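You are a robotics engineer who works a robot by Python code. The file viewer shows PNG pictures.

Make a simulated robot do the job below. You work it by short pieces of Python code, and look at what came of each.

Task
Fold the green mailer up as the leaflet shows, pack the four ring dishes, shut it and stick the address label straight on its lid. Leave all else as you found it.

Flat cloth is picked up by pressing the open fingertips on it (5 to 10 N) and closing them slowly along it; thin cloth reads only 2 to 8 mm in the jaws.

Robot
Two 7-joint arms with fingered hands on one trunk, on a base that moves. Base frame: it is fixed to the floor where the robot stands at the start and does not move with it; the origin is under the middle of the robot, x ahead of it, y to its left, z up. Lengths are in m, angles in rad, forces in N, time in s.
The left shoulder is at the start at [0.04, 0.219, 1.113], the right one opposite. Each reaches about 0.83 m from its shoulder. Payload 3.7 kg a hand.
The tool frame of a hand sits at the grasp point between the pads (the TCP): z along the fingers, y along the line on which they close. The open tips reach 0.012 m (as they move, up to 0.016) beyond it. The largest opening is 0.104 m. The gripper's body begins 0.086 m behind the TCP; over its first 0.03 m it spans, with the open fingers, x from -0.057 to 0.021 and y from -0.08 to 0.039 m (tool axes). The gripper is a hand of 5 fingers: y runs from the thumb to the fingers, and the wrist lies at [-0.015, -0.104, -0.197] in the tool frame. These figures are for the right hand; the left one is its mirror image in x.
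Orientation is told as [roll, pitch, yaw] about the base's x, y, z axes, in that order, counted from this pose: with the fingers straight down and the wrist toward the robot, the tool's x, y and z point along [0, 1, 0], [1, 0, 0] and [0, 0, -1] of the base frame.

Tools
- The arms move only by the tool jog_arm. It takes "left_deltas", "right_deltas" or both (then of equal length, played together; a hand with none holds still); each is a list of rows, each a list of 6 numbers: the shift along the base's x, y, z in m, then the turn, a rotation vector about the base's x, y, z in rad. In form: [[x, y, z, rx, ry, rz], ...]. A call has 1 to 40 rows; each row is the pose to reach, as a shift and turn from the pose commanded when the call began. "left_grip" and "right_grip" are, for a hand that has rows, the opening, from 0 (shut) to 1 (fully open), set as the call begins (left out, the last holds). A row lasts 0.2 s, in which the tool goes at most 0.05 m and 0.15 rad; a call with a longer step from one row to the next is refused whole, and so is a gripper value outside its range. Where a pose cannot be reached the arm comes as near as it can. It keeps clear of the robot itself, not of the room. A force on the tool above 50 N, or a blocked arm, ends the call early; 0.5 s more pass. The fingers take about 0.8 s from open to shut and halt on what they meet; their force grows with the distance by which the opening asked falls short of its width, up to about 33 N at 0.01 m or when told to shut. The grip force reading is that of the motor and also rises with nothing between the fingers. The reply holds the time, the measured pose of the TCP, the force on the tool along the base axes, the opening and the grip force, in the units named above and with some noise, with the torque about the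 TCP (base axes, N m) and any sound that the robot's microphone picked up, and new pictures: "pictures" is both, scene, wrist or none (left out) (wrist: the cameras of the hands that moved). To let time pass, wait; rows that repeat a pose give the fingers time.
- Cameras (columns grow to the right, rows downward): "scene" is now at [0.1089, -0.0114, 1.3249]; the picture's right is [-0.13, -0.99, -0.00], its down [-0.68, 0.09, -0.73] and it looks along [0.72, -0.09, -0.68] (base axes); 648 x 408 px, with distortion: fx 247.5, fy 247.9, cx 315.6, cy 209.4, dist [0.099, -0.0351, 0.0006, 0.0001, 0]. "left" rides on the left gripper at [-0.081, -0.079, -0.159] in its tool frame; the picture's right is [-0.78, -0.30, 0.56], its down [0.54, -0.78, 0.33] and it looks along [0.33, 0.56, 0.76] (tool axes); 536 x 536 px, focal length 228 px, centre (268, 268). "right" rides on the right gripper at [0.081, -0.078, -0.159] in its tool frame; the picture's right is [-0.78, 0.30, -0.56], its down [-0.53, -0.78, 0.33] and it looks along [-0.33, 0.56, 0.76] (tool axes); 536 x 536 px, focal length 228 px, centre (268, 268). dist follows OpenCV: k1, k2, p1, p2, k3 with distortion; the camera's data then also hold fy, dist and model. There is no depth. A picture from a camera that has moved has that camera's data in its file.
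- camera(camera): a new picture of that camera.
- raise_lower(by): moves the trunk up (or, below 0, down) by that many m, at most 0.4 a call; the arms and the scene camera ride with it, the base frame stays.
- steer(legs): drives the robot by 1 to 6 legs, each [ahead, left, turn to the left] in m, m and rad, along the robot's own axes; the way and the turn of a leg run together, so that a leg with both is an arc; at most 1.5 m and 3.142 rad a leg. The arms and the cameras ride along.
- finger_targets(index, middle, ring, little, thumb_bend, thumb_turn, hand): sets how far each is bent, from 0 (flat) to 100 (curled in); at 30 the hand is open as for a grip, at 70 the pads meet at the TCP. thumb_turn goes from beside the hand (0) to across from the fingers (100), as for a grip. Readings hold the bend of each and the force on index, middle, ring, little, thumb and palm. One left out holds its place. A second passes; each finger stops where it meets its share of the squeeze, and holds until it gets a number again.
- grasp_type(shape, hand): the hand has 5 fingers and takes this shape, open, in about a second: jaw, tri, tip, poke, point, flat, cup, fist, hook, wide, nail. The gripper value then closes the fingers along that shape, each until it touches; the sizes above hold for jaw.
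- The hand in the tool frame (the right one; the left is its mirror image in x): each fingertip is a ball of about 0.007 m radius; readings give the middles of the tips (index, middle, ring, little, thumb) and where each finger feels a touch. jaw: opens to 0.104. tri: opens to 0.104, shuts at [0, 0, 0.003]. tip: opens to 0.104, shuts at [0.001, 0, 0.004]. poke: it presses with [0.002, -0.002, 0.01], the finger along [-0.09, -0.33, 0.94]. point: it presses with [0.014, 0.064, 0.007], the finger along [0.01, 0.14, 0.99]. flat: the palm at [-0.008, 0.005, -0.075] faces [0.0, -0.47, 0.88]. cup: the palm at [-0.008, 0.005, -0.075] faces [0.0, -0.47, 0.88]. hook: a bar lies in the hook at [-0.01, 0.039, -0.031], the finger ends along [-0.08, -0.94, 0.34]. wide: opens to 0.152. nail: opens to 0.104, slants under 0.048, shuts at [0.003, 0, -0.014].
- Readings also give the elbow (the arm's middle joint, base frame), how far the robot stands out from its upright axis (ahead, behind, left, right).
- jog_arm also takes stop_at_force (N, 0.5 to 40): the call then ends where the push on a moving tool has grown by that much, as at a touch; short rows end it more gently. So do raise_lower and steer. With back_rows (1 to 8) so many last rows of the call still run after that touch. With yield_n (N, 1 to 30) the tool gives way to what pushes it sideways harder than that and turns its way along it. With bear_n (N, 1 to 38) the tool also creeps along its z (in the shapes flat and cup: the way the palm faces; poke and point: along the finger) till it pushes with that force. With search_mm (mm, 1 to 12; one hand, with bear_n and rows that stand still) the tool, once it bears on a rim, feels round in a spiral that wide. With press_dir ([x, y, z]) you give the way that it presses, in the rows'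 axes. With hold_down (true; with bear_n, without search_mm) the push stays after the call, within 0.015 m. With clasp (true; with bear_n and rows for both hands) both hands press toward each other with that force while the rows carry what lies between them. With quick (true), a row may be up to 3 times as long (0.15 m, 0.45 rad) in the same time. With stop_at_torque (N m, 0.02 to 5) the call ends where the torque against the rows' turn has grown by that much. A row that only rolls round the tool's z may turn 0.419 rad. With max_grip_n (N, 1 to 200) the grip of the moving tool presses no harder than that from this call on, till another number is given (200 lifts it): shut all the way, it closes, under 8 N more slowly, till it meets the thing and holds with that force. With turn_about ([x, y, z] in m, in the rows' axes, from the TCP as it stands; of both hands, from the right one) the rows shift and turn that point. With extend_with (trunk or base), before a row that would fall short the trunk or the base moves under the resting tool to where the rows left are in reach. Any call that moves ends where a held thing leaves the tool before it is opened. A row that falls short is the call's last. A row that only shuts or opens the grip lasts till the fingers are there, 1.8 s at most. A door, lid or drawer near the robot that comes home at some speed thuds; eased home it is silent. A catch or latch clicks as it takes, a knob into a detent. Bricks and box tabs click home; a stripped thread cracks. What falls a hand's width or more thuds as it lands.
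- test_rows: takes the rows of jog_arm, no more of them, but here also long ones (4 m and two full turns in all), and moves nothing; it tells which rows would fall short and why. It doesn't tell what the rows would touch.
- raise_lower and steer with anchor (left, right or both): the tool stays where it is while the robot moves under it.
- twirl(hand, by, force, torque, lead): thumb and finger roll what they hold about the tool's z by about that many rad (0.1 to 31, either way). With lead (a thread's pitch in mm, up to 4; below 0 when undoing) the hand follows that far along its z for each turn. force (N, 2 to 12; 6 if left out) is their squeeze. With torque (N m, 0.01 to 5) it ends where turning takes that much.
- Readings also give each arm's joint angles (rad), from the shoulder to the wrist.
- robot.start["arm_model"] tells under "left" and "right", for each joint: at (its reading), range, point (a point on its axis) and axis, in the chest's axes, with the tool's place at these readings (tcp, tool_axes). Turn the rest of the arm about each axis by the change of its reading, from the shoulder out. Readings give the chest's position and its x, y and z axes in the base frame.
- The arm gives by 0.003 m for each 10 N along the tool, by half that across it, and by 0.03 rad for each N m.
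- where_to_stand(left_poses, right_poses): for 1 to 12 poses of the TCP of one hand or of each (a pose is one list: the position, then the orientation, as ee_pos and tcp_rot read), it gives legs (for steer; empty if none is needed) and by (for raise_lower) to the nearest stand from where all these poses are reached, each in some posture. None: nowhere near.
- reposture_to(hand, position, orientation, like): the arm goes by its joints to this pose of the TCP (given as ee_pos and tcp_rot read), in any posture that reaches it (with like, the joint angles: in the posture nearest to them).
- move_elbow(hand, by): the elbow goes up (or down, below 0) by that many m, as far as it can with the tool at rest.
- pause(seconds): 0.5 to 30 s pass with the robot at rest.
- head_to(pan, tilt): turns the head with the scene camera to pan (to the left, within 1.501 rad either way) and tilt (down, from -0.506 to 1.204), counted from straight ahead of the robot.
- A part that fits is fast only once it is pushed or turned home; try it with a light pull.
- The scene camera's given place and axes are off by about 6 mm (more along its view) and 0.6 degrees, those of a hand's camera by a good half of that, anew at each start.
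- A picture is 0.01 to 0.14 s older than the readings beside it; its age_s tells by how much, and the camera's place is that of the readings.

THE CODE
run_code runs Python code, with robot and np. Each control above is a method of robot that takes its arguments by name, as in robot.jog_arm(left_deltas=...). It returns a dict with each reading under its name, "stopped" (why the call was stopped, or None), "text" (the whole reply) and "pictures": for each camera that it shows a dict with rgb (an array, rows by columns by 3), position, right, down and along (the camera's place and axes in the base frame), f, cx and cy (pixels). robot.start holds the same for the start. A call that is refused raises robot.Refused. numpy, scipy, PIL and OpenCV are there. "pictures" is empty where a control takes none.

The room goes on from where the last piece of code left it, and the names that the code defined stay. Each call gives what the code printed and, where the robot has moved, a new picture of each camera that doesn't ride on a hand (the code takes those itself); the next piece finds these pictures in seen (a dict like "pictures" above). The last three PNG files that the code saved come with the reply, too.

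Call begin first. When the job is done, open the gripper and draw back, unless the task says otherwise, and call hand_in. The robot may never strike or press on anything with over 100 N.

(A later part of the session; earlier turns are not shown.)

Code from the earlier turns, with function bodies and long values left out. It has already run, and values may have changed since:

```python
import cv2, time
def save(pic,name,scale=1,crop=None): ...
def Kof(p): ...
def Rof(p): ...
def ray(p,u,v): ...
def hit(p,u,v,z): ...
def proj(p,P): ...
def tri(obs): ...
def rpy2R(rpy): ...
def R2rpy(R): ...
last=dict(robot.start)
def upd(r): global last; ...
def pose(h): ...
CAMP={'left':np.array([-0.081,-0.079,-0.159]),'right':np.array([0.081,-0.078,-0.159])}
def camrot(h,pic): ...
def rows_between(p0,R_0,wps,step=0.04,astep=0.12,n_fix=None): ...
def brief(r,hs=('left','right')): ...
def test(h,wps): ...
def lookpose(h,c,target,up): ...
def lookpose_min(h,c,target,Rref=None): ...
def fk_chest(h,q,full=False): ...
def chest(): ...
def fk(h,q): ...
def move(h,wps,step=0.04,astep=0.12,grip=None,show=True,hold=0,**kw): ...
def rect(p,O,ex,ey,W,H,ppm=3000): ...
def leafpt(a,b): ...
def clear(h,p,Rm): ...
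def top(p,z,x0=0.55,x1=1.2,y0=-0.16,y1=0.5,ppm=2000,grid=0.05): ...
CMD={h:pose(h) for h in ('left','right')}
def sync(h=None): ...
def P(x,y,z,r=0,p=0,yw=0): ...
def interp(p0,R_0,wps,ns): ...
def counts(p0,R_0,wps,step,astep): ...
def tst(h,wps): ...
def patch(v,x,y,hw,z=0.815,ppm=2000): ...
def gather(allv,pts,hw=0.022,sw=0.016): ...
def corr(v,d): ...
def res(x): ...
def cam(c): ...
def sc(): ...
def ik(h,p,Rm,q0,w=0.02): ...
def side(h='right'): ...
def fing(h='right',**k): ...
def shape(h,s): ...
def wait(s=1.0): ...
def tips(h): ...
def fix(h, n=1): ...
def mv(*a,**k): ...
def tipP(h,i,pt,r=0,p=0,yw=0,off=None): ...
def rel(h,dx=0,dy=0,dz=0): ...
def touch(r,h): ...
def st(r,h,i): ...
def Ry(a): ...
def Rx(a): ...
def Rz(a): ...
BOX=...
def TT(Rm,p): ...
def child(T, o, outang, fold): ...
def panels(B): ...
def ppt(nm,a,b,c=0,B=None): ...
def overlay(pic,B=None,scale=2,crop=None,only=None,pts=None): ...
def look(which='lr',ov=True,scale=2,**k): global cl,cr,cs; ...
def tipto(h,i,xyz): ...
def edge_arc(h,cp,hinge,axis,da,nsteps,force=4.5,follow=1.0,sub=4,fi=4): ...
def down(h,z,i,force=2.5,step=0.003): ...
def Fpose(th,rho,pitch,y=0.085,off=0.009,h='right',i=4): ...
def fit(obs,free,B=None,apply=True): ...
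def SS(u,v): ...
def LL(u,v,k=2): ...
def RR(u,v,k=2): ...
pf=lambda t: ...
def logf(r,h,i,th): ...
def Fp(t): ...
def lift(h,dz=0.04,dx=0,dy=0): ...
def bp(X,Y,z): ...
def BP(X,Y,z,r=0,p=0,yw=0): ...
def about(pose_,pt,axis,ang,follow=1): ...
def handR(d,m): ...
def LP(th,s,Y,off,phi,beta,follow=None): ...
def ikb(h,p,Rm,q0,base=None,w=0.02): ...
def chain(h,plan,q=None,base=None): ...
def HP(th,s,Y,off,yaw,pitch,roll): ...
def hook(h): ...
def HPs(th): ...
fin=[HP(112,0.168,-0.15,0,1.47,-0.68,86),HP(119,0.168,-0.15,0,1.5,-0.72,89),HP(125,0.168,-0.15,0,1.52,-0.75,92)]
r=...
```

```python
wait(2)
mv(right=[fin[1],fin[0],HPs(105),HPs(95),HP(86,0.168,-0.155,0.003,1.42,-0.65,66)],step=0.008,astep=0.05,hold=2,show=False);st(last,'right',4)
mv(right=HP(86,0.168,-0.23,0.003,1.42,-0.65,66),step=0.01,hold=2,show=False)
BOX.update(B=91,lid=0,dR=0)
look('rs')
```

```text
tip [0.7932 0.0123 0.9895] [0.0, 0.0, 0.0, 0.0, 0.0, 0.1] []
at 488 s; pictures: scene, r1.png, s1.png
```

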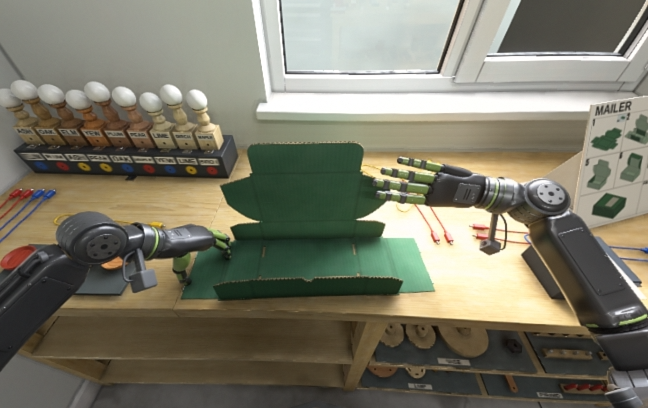

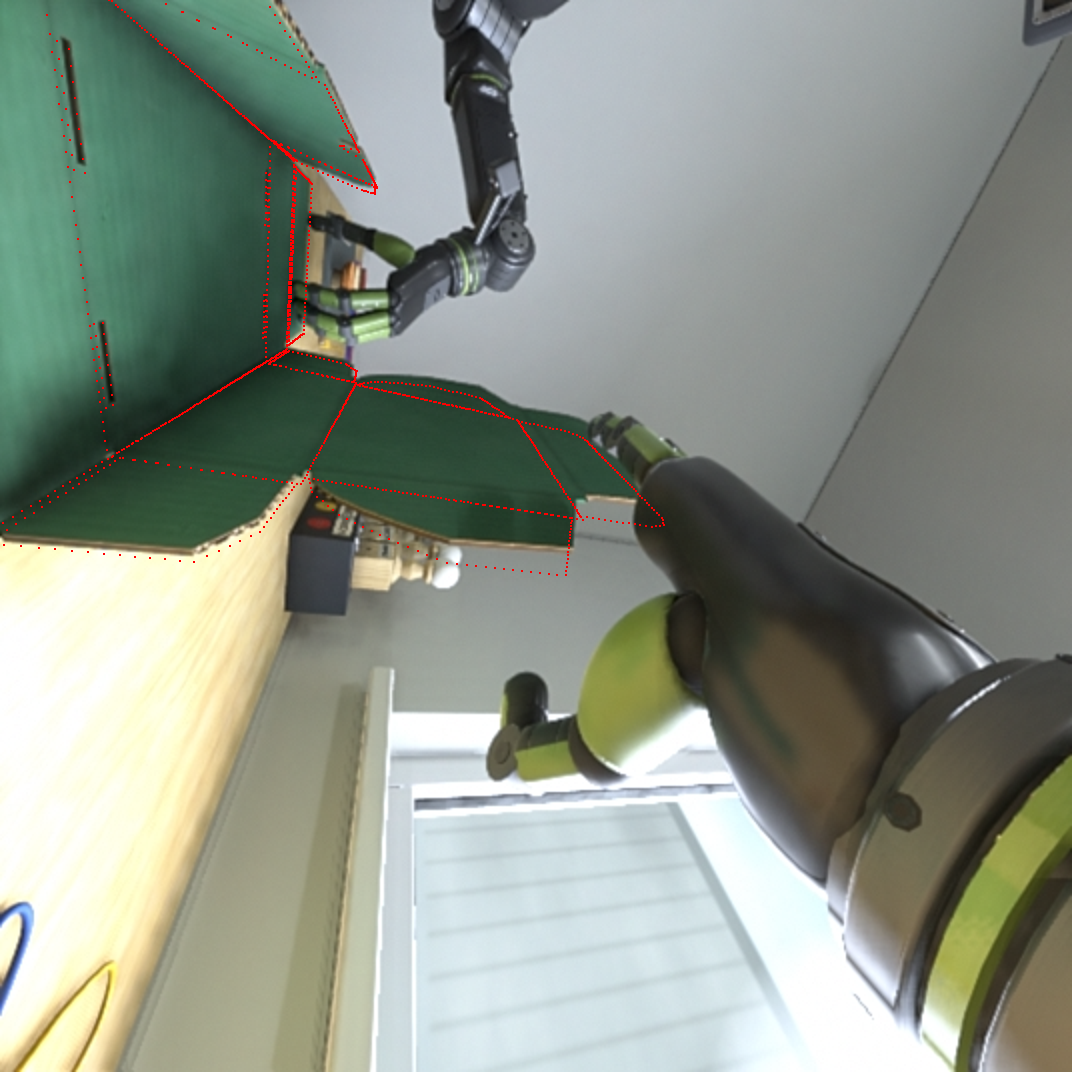

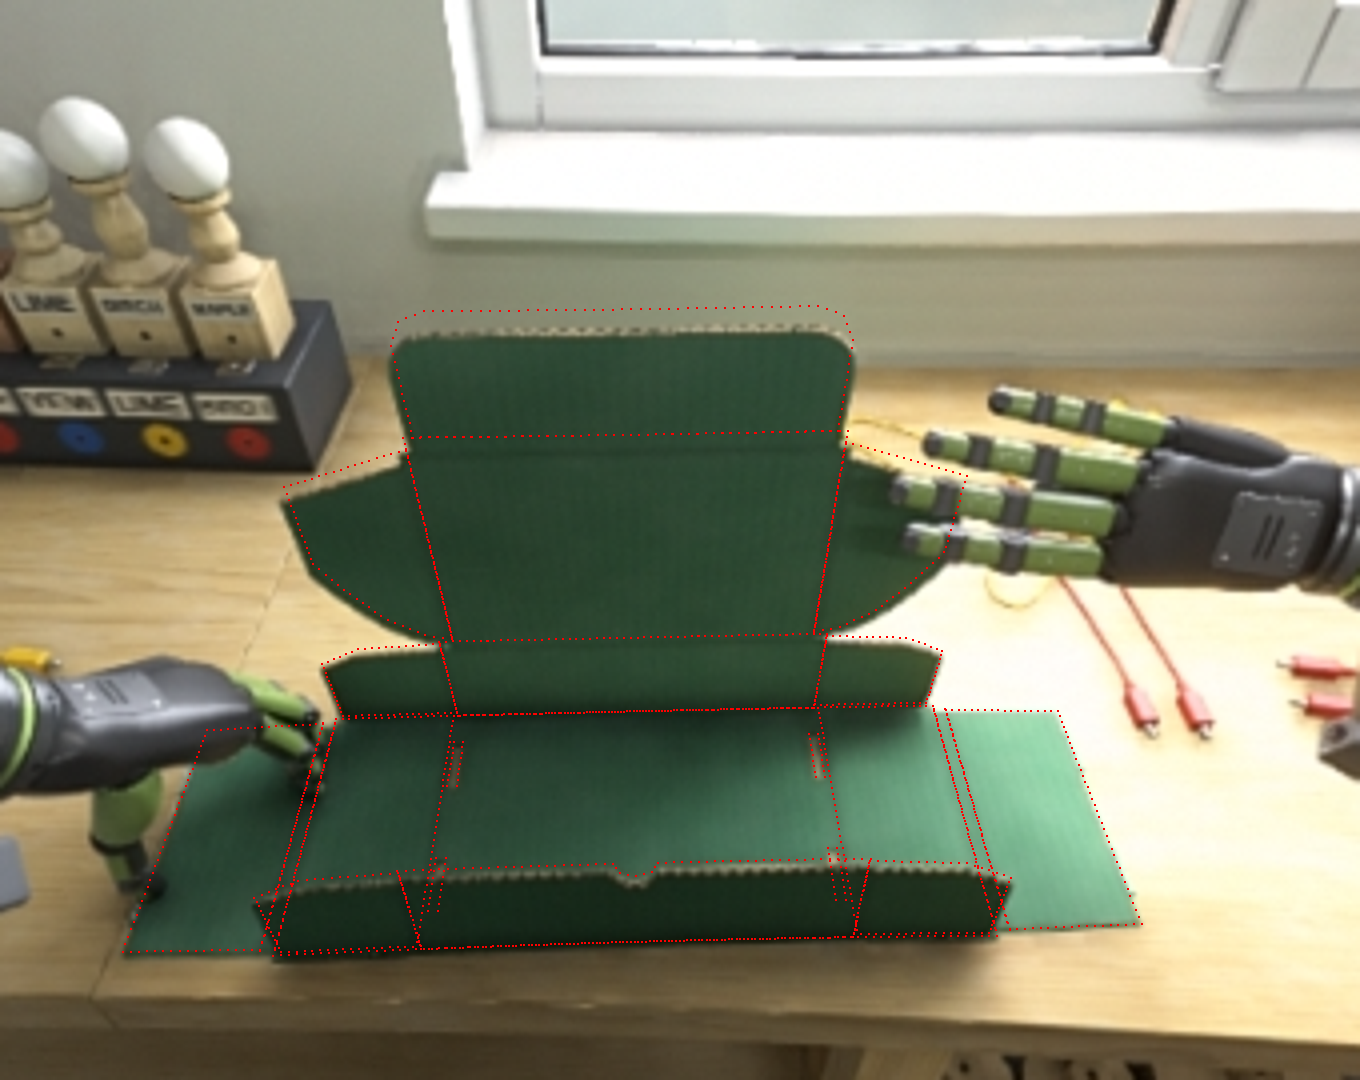

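```python
BOX.update(B=91,lid=3,dR=6)
from scipy.optimize import brentq
from matplotlib.path import Path as MPath
```

```text
Traceback (most recent call last):
  File "code61", line 4, in <module>
    from matplotlib.path import Path as MPath
ModuleNotFoundError: No module named 'matplotlib'
at 488 s; pictures: none, as the robot has not moved
```

```python
from scipy.optimize import brentq
def finger_chain(b,t,Ls,bulge,ratio=0.75):
    b=np.array(b);t=np.array(t);d=np.linalg.norm(t-b);u=(t-b)/d
    def pts(a): 
        ang=np.cumsum([0,a,a*ratio]);return np.vstack([[0,0],np.cumsum(np.array(Ls)[:,None]*np.c_[np.cos(ang),np.sin(ang)],0)])
    f=lambda a:np.linalg.norm(pts(a)[-1])-d
    a=0 if f(0)<=0 else (2.0 if f(2.0)>0 else brentq(f,0,2.0))
    Q=pts(a);e=Q[-1]/np.linalg.norm(Q[-1]);n=np.array([-e[1],e[0]]);s=d/np.linalg.norm(Q[-1])
    v=np.cross(u,bulge);v/=np.linalg.norm(v)
    return np.array([b+u*(q@e)*s+v*abs(q@n) for q in Q])
def spheres(h,ft=None):
    ft=np.array(last[h+'_fingertips'] if ft is None else ft,float).copy()
    if h=='left': ft[:,0]*=-1
    S=[]
    def cap(nm,a,b,r0,r1,n=5):
        for k in np.linspace(0,1,n): S.append((nm,np.array(a)*(1-k)+np.array(b)*k,r0*(1-k)+r1*k))
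    M=[(0.008,0.029,-0.079),(-0.011,0.032,-0.081),(-0.029,0.027,-0.084),(-0.046,0.017,-0.089)]
    for i,(nm,sc_) in enumerate(zip(('idx','mid','ring','lit'),(1,1.08,1.02,0.85))):
        c=finger_chain(M[i],ft[i],np.array([0.043,0.026,0.02])*sc_,[1,0,0])
        cap(nm+'1',c[0],c[1],0.0105,0.0085);cap(nm+'2',c[1],c[2],0.0085,0.008,4);cap(nm+'3',c[2],c[3],0.0075,0.007,4)
        cap('palm',M[i],(-0.015+(M[i][0]+0.018)*0.6,-0.045,-0.128),0.013,0.018,7)
    c=finger_chain((0.008,-0.028,-0.1),ft[4],[0.047,0.034,0.027],[-1,0,0],1.6)
    cap('th1',c[0],c[1],0.016,0.012);cap('th2',c[1],c[2],0.0095,0.009);cap('th3',c[2],c[3],0.0085,0.0075,4)
    cap('wrist',(-0.015,-0.062,-0.142),(-0.015,-0.104,-0.197),0.03,0.045)
    cap('cam',(0.02,-0.085,-0.165),(0.085,-0.082,-0.165),0.012,0.012);S.append(('cam',np.array([0.085,-0.084,-0.168]),0.024))
    C=np.array([s[1] for s in S]);
    if h=='left': C[:,0]*=-1
    return [s[0] for s in S],C,np.array([s[2] for s in S])
def polydist(Q,poly):
    poly=np.array(poly);A=poly;Bq=np.roll(poly,-1,0);E=Bq-A
    t=np.clip(((Q[:,None,:2]-A)*E).sum(2)/(E*E).sum(1),0,1);d2=np.linalg.norm(Q[:,None,:2]-A-t[...,None]*E,axis=2).min(1)
    ins=np.array([cv2.pointPolygonTest((poly*1000).astype(np.float32),(float(q[0]*1000),float(q[1]*1000)),False)>=0 for q in Q])
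    d2[ins]=0;return np.hypot(d2,Q[:,2])
def clr(h,pose_,B=None,ft=None,thr=0.012,label=''):
    nm,C,r=spheres(h,ft);W=C@pose_[1].T+pose_[0];out=[]
    for k,(T,poly) in panels(B or BOX).items():
        if k.startswith('slot'): continue
        d=polydist((W-T[:3,3])@T[:3,:3],poly)-r-0.0013;seen_=set()
        for i in np.argsort(d):
            if d[i]<thr and nm[i] not in seen_ and len(seen_)<3: out.append('%s-%s %.0f'%(k,nm[i],d[i]*1000));seen_.add(nm[i])
    d=np.where(W[:,0]>0.585,W[:,2]-0.819,np.hypot(0.585-W[:,0],np.maximum(0,W[:,2]-0.819)))-r;i=d.argmin()
    if d[i]<thr+0.01: out.append('table-%s %.0f'%(nm[i],d[i]*1000))
    print(label,out)
mv(right=[HP(86,0.168,-0.27,0.003,1.42,-0.65,50),P(0.70,-0.16,1.0,0,-0.3,1.2)],show=False)
shape('right','point');wait(2);print(last['right_fingertips'],last['right_elbow'])
def earP(h,nm,ang,rho,z,yaw,pitch,off=0.0085,i=0,roll=0):
    sg={'eFR':-1,'eFL':1,'eBL':-1,'eBR':1}[nm]
    c=ppt(nm,rho,sg*z,-off,dict(BOX,**{nm:ang}));Rm=Rz(BOX['yaw'])@rpy2R([roll,pitch,yaw])
    return (c-Rm@np.array(last[h+'_fingertips'][i]),Rm)
angs=[0,20,40,60,80,100,112,124]
for a in angs:
    clr('right',earP('right','eBR',a,0.056,0.042,1.5-0.5*a/124,-0.35),dict(BOX,eBR=a),label=a)
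for a in angs:
    clr('right',earP('right','eFR',a,0.052,0.05,0.3+0.7*a/124,0.3),dict(BOX,eBR=92,eFR=a),label=a)
```

```text
right point [[0.0141, 0.0633, -0.0005], [-0.0096, -0.0081, -0.0522], [-0.0244, -0.0101, -0.0595], [-0.038, -0.0109, -0.0613], [0.0184, 0.0329, -0.0267]] [28.0, 96.0, 98.0, 96.0, 98.0, 59.0]
[[0.0136, 0.0621, 0.0], [-0.0101, -0.0069, -0.0574], [-0.0255, -0.0104, -0.0629], [-0.0365, -0.0099, -0.067], [0.0184, 0.0304, -0.0272]] [0.3925, -0.3819, 1.0516]
0 ['eBR-idx3 0', 'eBR-idx2 0']
20 ['eBR-idx3 0', 'eBR-idx2 2']
40 ['eBR-idx3 0', 'eBR-idx2 4']
60 ['eBR-idx3 0', 'eBR-idx2 5']
80 ['eBR-idx3 0', 'eBR-idx2 6']
100 ['eBR-idx3 0', 'eBR-idx2 6']
112 ['eBR-idx3 0', 'eBR-idx2 6']
124 ['eBR-idx3 0', 'eBR-idx2 6']
0 ['eFR-idx2 -5', 'eFR-idx3 -4']
20 ['eFR-idx2 -4', 'eFR-idx3 -4']
40 ['eFR-idx2 -4', 'eFR-idx3 -3']
60 ['eFR-idx2 -3', 'eFR-idx3 -3']
80 ['eFR-idx2 -3', 'eFR-idx3 -3']
100 ['eFR-idx3 -2', 'eFR-idx2 -2']
112 ['eFR-idx3 -2', 'eFR-idx2 -1']
124 ['eFR-idx3 -1', 'eFR-idx2 -1', 'eFR-th3 10']
at 494 s; pictures: scene
```

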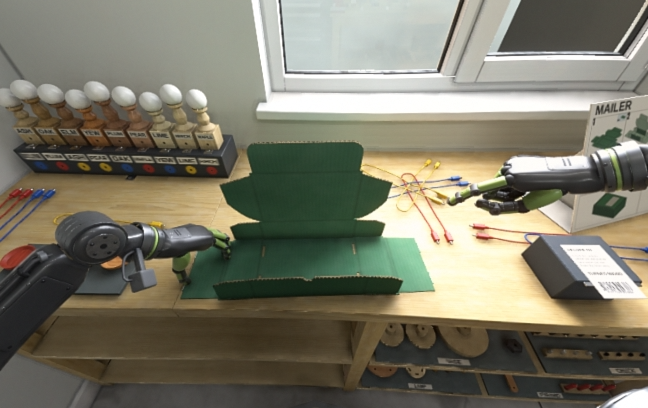

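```python
def eBRp(a,off=0.0085,rho=0.056): return earP('right','eBR',a,rho,0.042,1.5-0.5*np.clip(a,0,124)/124,-0.35,off)
s0=eBRp(0,0.018,0.11);s1=eBRp(0,0.018)
tst('right',[(s0[0]+[0,0,0.06],s0[1]),s0,s1]+[eBRp(a) for a in angs])
r=mv(right=[(s0[0]+[0,0,0.06],s0[1]),s0],hold=1);print(r['right_elbow']);fix('right')
mv(right=s1,step=0.01,stop_at_force=3)
for aa in ([0,10,20,30],[40,50,60],[70,80,90],[100,108,116,124]):
    r=mv(right=[eBRp(a) for a in aa],step=0.005,astep=0.05,hold=2,show=False);logf(r,'right',0,aa[-1])
BOX['eBR']=121;look('rs')
```

```text
every row is in reach
t=497.1 stopped=None
 right p=[ 0.8159 -0.1162  0.8416] rpy=[-0.005 -0.352  1.562] F=[-0.1  0.1  0.2] w=0.0959
[0.5365, -0.2787, 0.959]
t=500.9 stopped=None
 right p=[ 0.8098 -0.0617  0.8436] rpy=[ 0.006 -0.352  1.567] F=[-0.1  0.2  0.6] w=0.0959
30 F [ 1.4 -1.3 -0.4] tip [ 0.756  -0.0003  0.8648] [1.8, 0.0, 0.0, 0.0, 0.0, 0.0] ['right_touch: [[0.019, 0.0676, 0.0046], -, -, -, -]'] None
60 F [ 1.2 -1.1 -0.1] tip [0.7333 0.0123 0.8642] [2.1, 0.1, 0.0, 0.0, 0.1, 0.0] ['right_touch: [[0.0188, 0.0691, 0.0051], -, -, -, -]'] None
90 F [-0.3 -1.1 -0.7] tip [0.7195 0.0399 0.8628] [0.7, 0.0, 0.0, 0.1, 0.1, 0.0] ['right_touch: [[0.0182, 0.069, 0.0056], -, -, -, -]'] None
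124 F [-0.4 -0.1 -0.5] tip [0.7234 0.0735 0.8634] [1.0, 0.0, 0.0, 0.1, 0.0, 0.1] ['right_touch: [[0.0096, 0.069, 0.0046], -, -, -, -]'] None
at 511 s; pictures: scene, r1.png, s1.png
```

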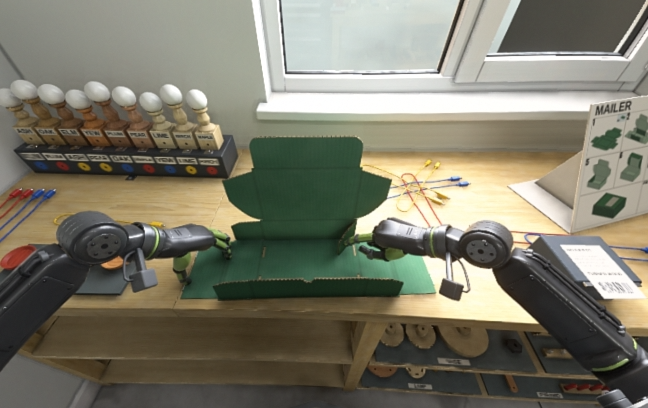

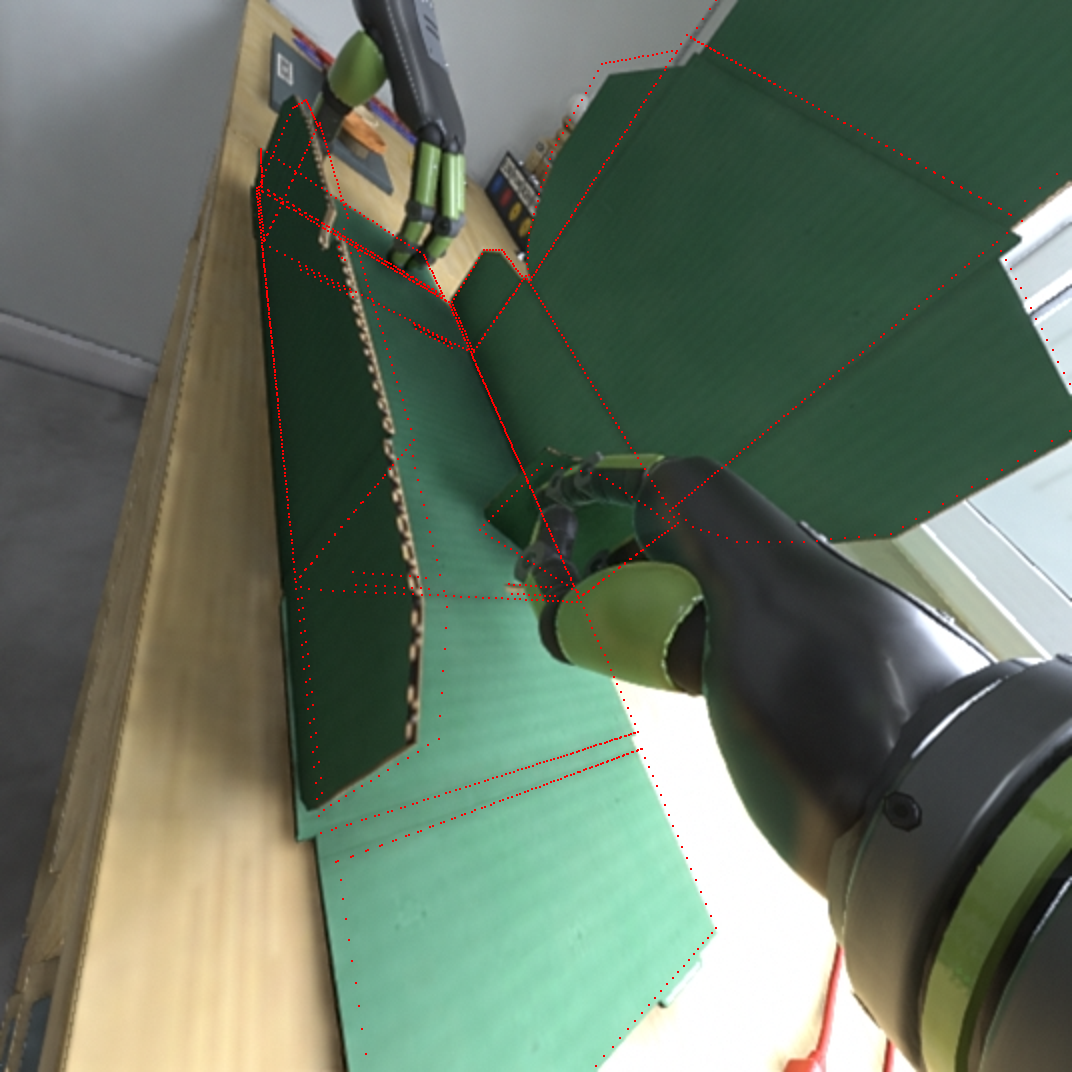

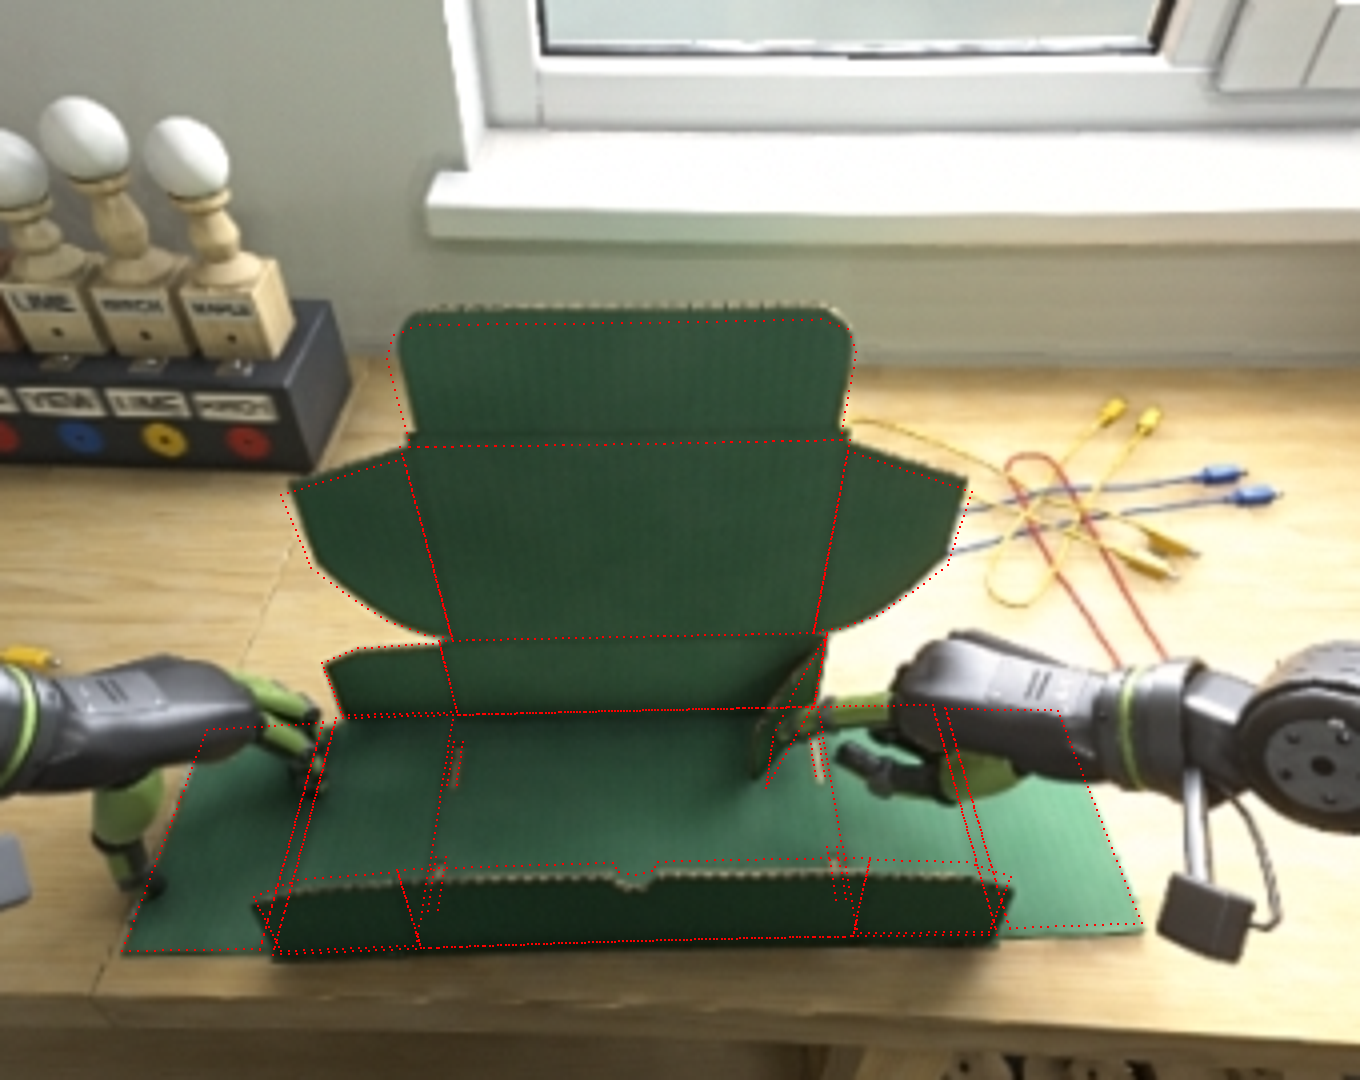

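```python
wait(1)
mv(right=[eBRp(a) for a in (112,100,90,80)],step=0.008,astep=0.06,show=False)
mv(right=[rel('right',0,-0.02,0.0),rel('right',-0.01,-0.04,0.08)],step=0.02,show=False)
mv(right=BP(-0.03,-0.2,0.97,0,0.25,0.9),hold=1,show=False)
BOX.update(eBR=95,B=90,yaw=0.054,x=0.690)
look('rs')
```

```text
at 517 s; pictures: scene, r1.png, s1.png
```

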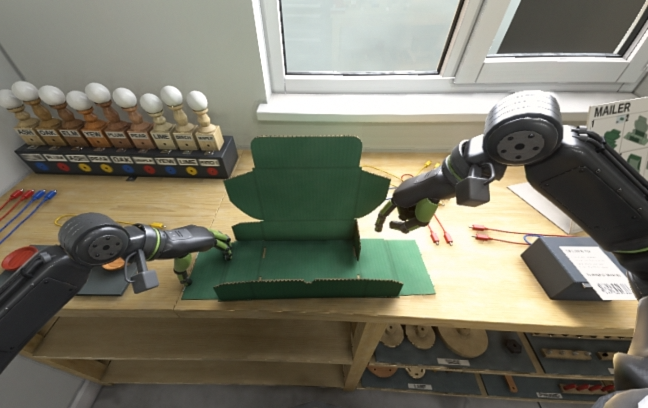

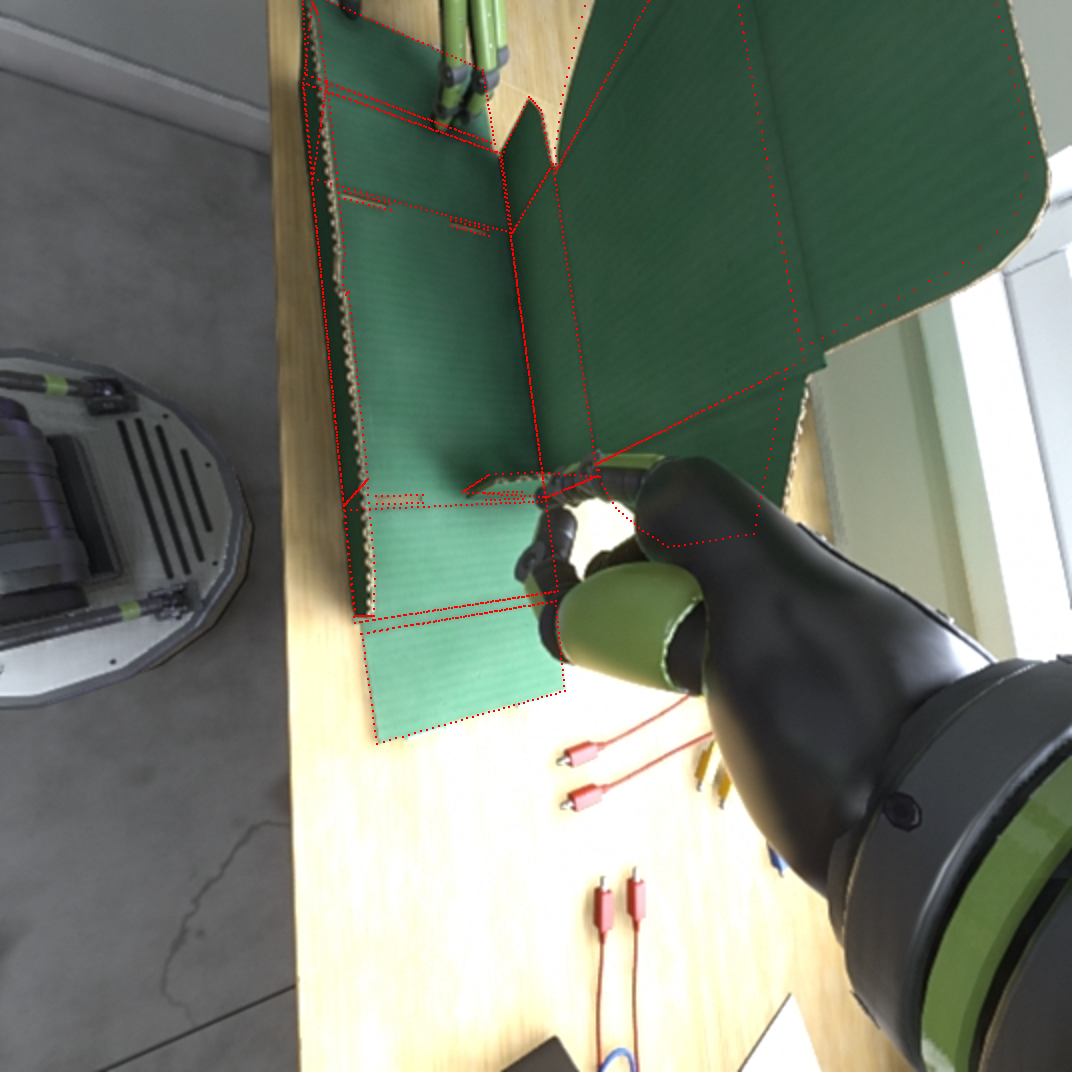

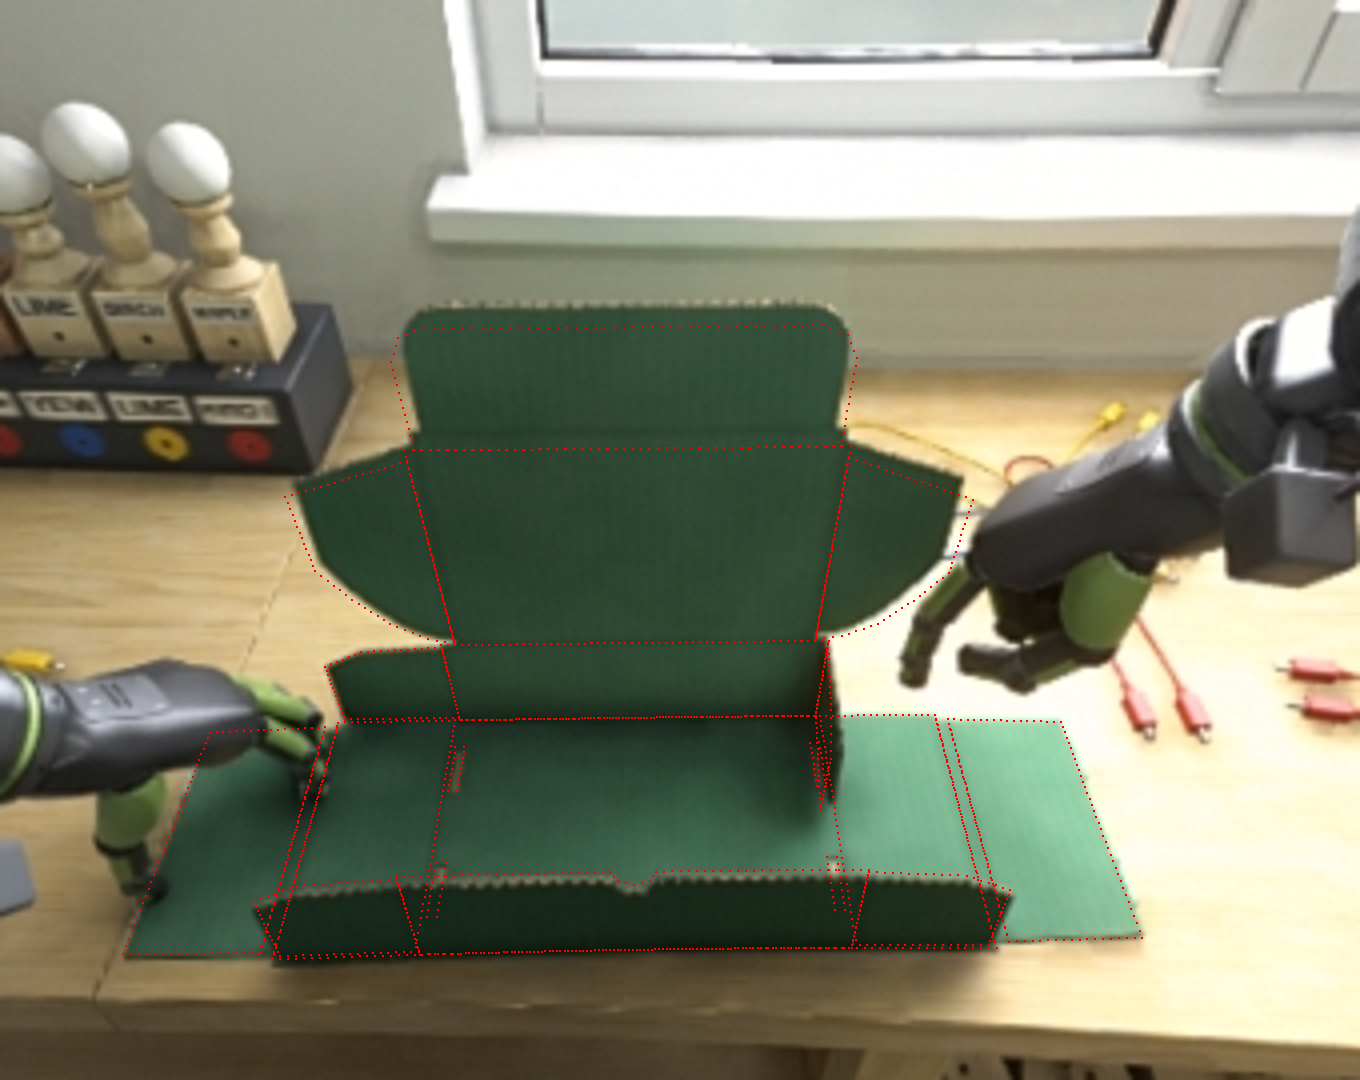

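```python
BOX.update(eBR=92,B=89,lid=2)
def eFRp(a,off=0.0085,rho=0.054): return earP('right','eFR',a,rho,0.047,1.35+0.3*np.clip(a,0,124)/124,0.05,off)
for a in angs+[128]: clr('right',eFRp(a),dict(BOX,eFR=a),label=a)
s1=eFRp(0,0.02);s0=(s1[0]+[0,0,0.07],s1[1])
tst('right',[s0,s1]+[eFRp(a) for a in angs])
```

```text
0 ['eFR-idx2 -1', 'eFR-idx3 -0']
20 ['eFR-idx2 -1', 'eFR-idx3 -0']
40 ['eFR-idx2 -1', 'eFR-idx3 -0']
60 ['eFR-idx2 -1', 'eFR-idx3 -0']
80 ['eFR-idx2 -1', 'eFR-idx3 -0']
100 ['eFR-idx2 -1', 'eFR-idx3 -0']
112 ['eFR-idx2 -1', 'eFR-idx3 -0']
124 ['eFR-idx2 -1', 'eFR-idx3 -0']
128 ['eFR-idx2 -1', 'eFR-idx3 -0']
every row is in reach
at 517 s; pictures: scene
```

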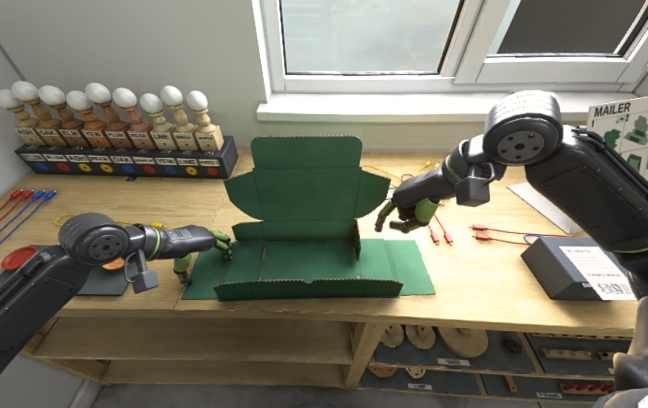

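```python
mv(right=s0,hold=1,show=False);fix('right');mv(right=s1,step=0.01,stop_at_force=3)
for aa in ([0,10,20,30],[40,50,60],[70,80,90],[100,108,116,123]):
    r=mv(right=[eFRp(a) for a in aa],step=0.005,astep=0.05,hold=2,show=False);logf(r,'right',0,aa[-1])
BOX['eFR']=125;look('r',scale=1.5);save(overlay(cr,scale=1.5),'l1.png')
mv(right=[eFRp(a) for a in (112,100,90,80)],step=0.008,astep=0.06,show=False)
mv(right=[rel('right',0,-0.01,0.0),rel('right',0,-0.03,0.08)],step=0.02,show=False)
mv(right=BP(-0.03,-0.2,0.97,0,0.25,0.9),hold=1,show=False)
BOX['eFR']=92
look('rs')
```

```text
t=523.6 stopped=None
 right p=[ 0.6105 -0.0758  0.8743] rpy=[0.002 0.051 1.405] F=[ 0.4 -0.3 -0.2] w=0.0000
30 F [-2.6 -1.7  1.1] tip [ 0.6473 -0.01    0.8681] [3.1, 0.0, 0.0, 0.1, 0.1, 0.0] ['right_touch: [[0.0101, 0.0681, 0.0062], -, -, -, -]'] None
60 F [-1.8 -1.5  0.9] tip [0.6695 0.016  0.8673] [2.9, 0.1, 0.0, 0.1, 0.0, 0.1] ['right_touch: [[0.0105, 0.0699, 0.0049], -, -, -, -]'] None
90 F [-0.7 -2.2  2. ] tip [0.6809 0.0363 0.8657] [2.2, 0.1, 0.0, 0.0, 0.1, 0.0] ['right_touch: [[0.0087, 0.0677, 0.0022], -, -, -, -]'] None
123 F [-2.2  0.   0.8] tip [0.6742 0.0683 0.8656] [1.5, 0.1, 0.0, 0.0, 0.1, 0.0] ['right_touch: [[0.0078, 0.0644, 0.0006], -, -, -, -]'] None
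at 540 s; pictures: scene, l1.png, r1.png, s1.png
```

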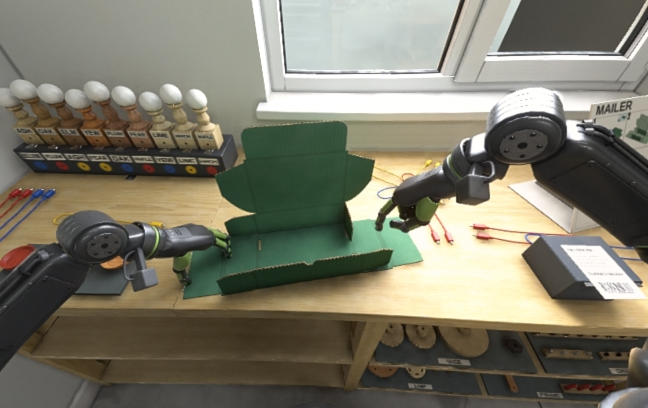

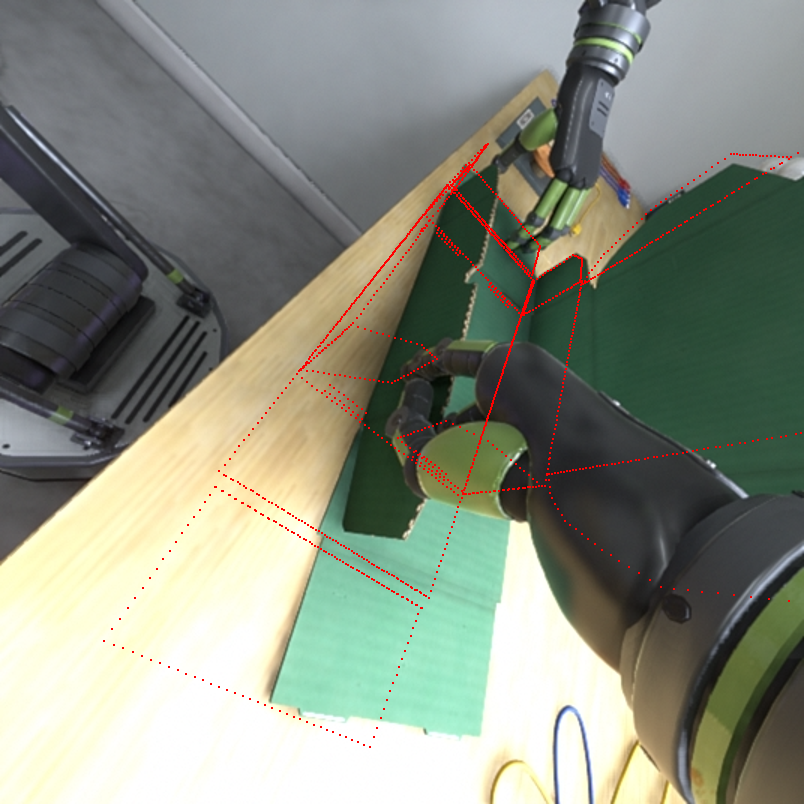

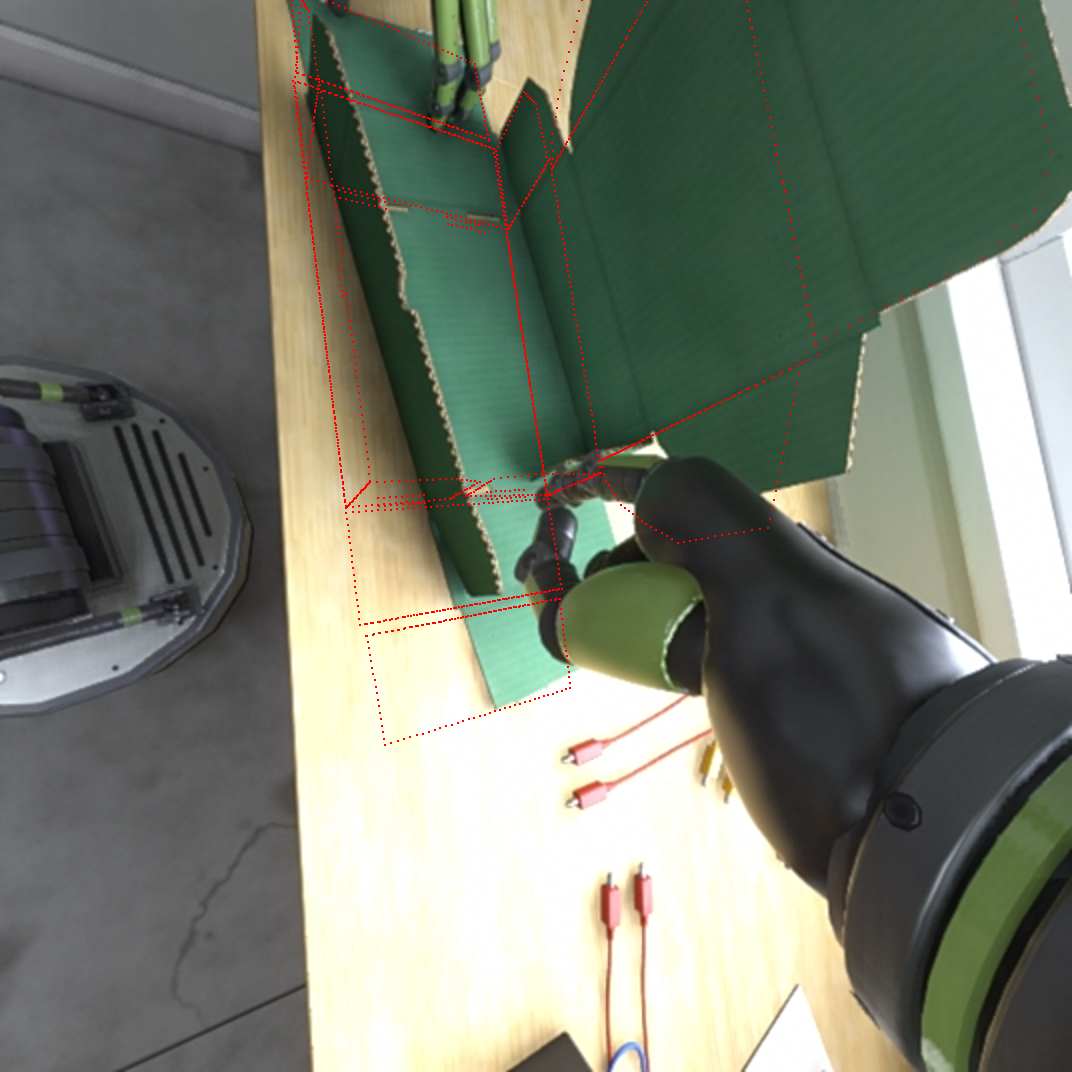

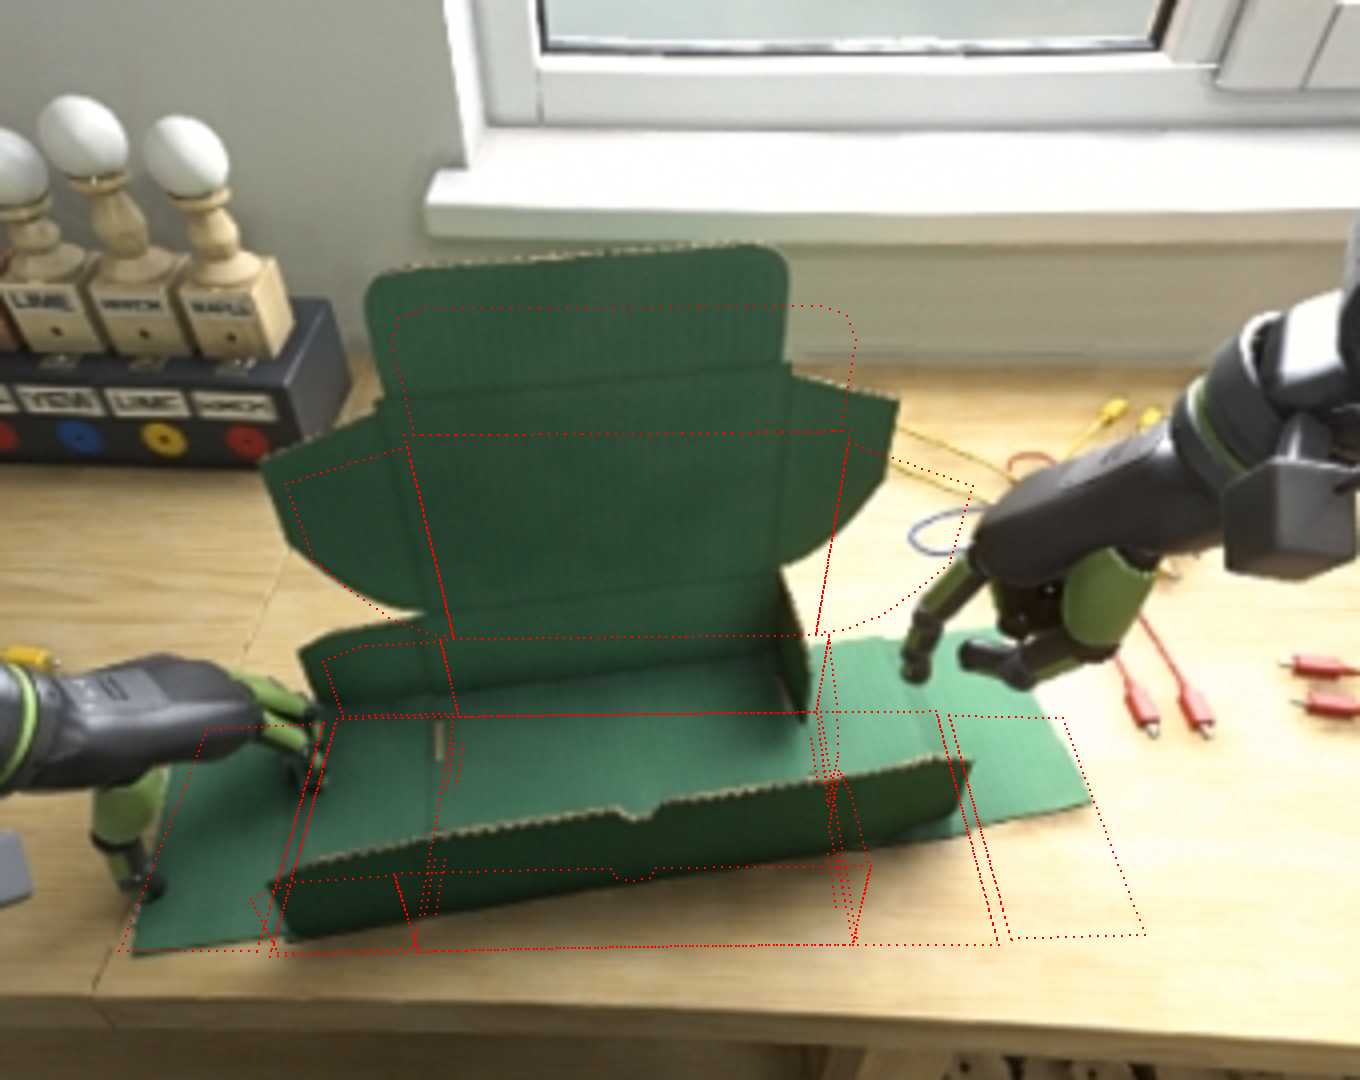

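```python
BOX.update(yaw=0.25,x=0.74,eFR=5)
fit([SS(132,954)+('bL',.0705,.071),SS(1092,802)+('bR',.0705,-.071),RR(495,709)+('bR',.0705,-.071),SS(262,463)+('dL',.064,-.12),SS(899,401)+('dR',.064,.12),SS(636,819)+('F',.062,0),RR(404,309)+('F',.062,0),SS(970,760)+('eFR',.072,-.055),RR(501,594)+('eFR',.072,-.055),SS(778,566)+('B',.073,-.1152),RR(654,432)+('B',.073,-.1152),SS(270,886)+('eFL',.072,.055)],['x','y','yaw','F','eFR','B','lid'])
lift('left',0.07)
mv(left=BP(-0.02,0.2,0.97,0,0.2,-1.2),hold=1,show=False)
look('lrs')
```

```text
{'x': np.float64(0.726), 'y': np.float64(0.1715), 'yaw': np.float64(0.2111), 'F': np.float64(91.734), 'eFR': np.float64(7.8305), 'B': np.float64(86.7124), 'lid': np.float64(0.7407)} res [-1.1  1.5  0.5  0.5  1.7  0.2 -1.8 -0.7  0.3  0.1  1.2 -0.1  0.2 -4.3  0.9  0.3  0.7  0.4  1.   0.8  1.6  4.4 -1.   0.2]
at 543 s; pictures: scene, l1.png, r1.png, s1.png
```

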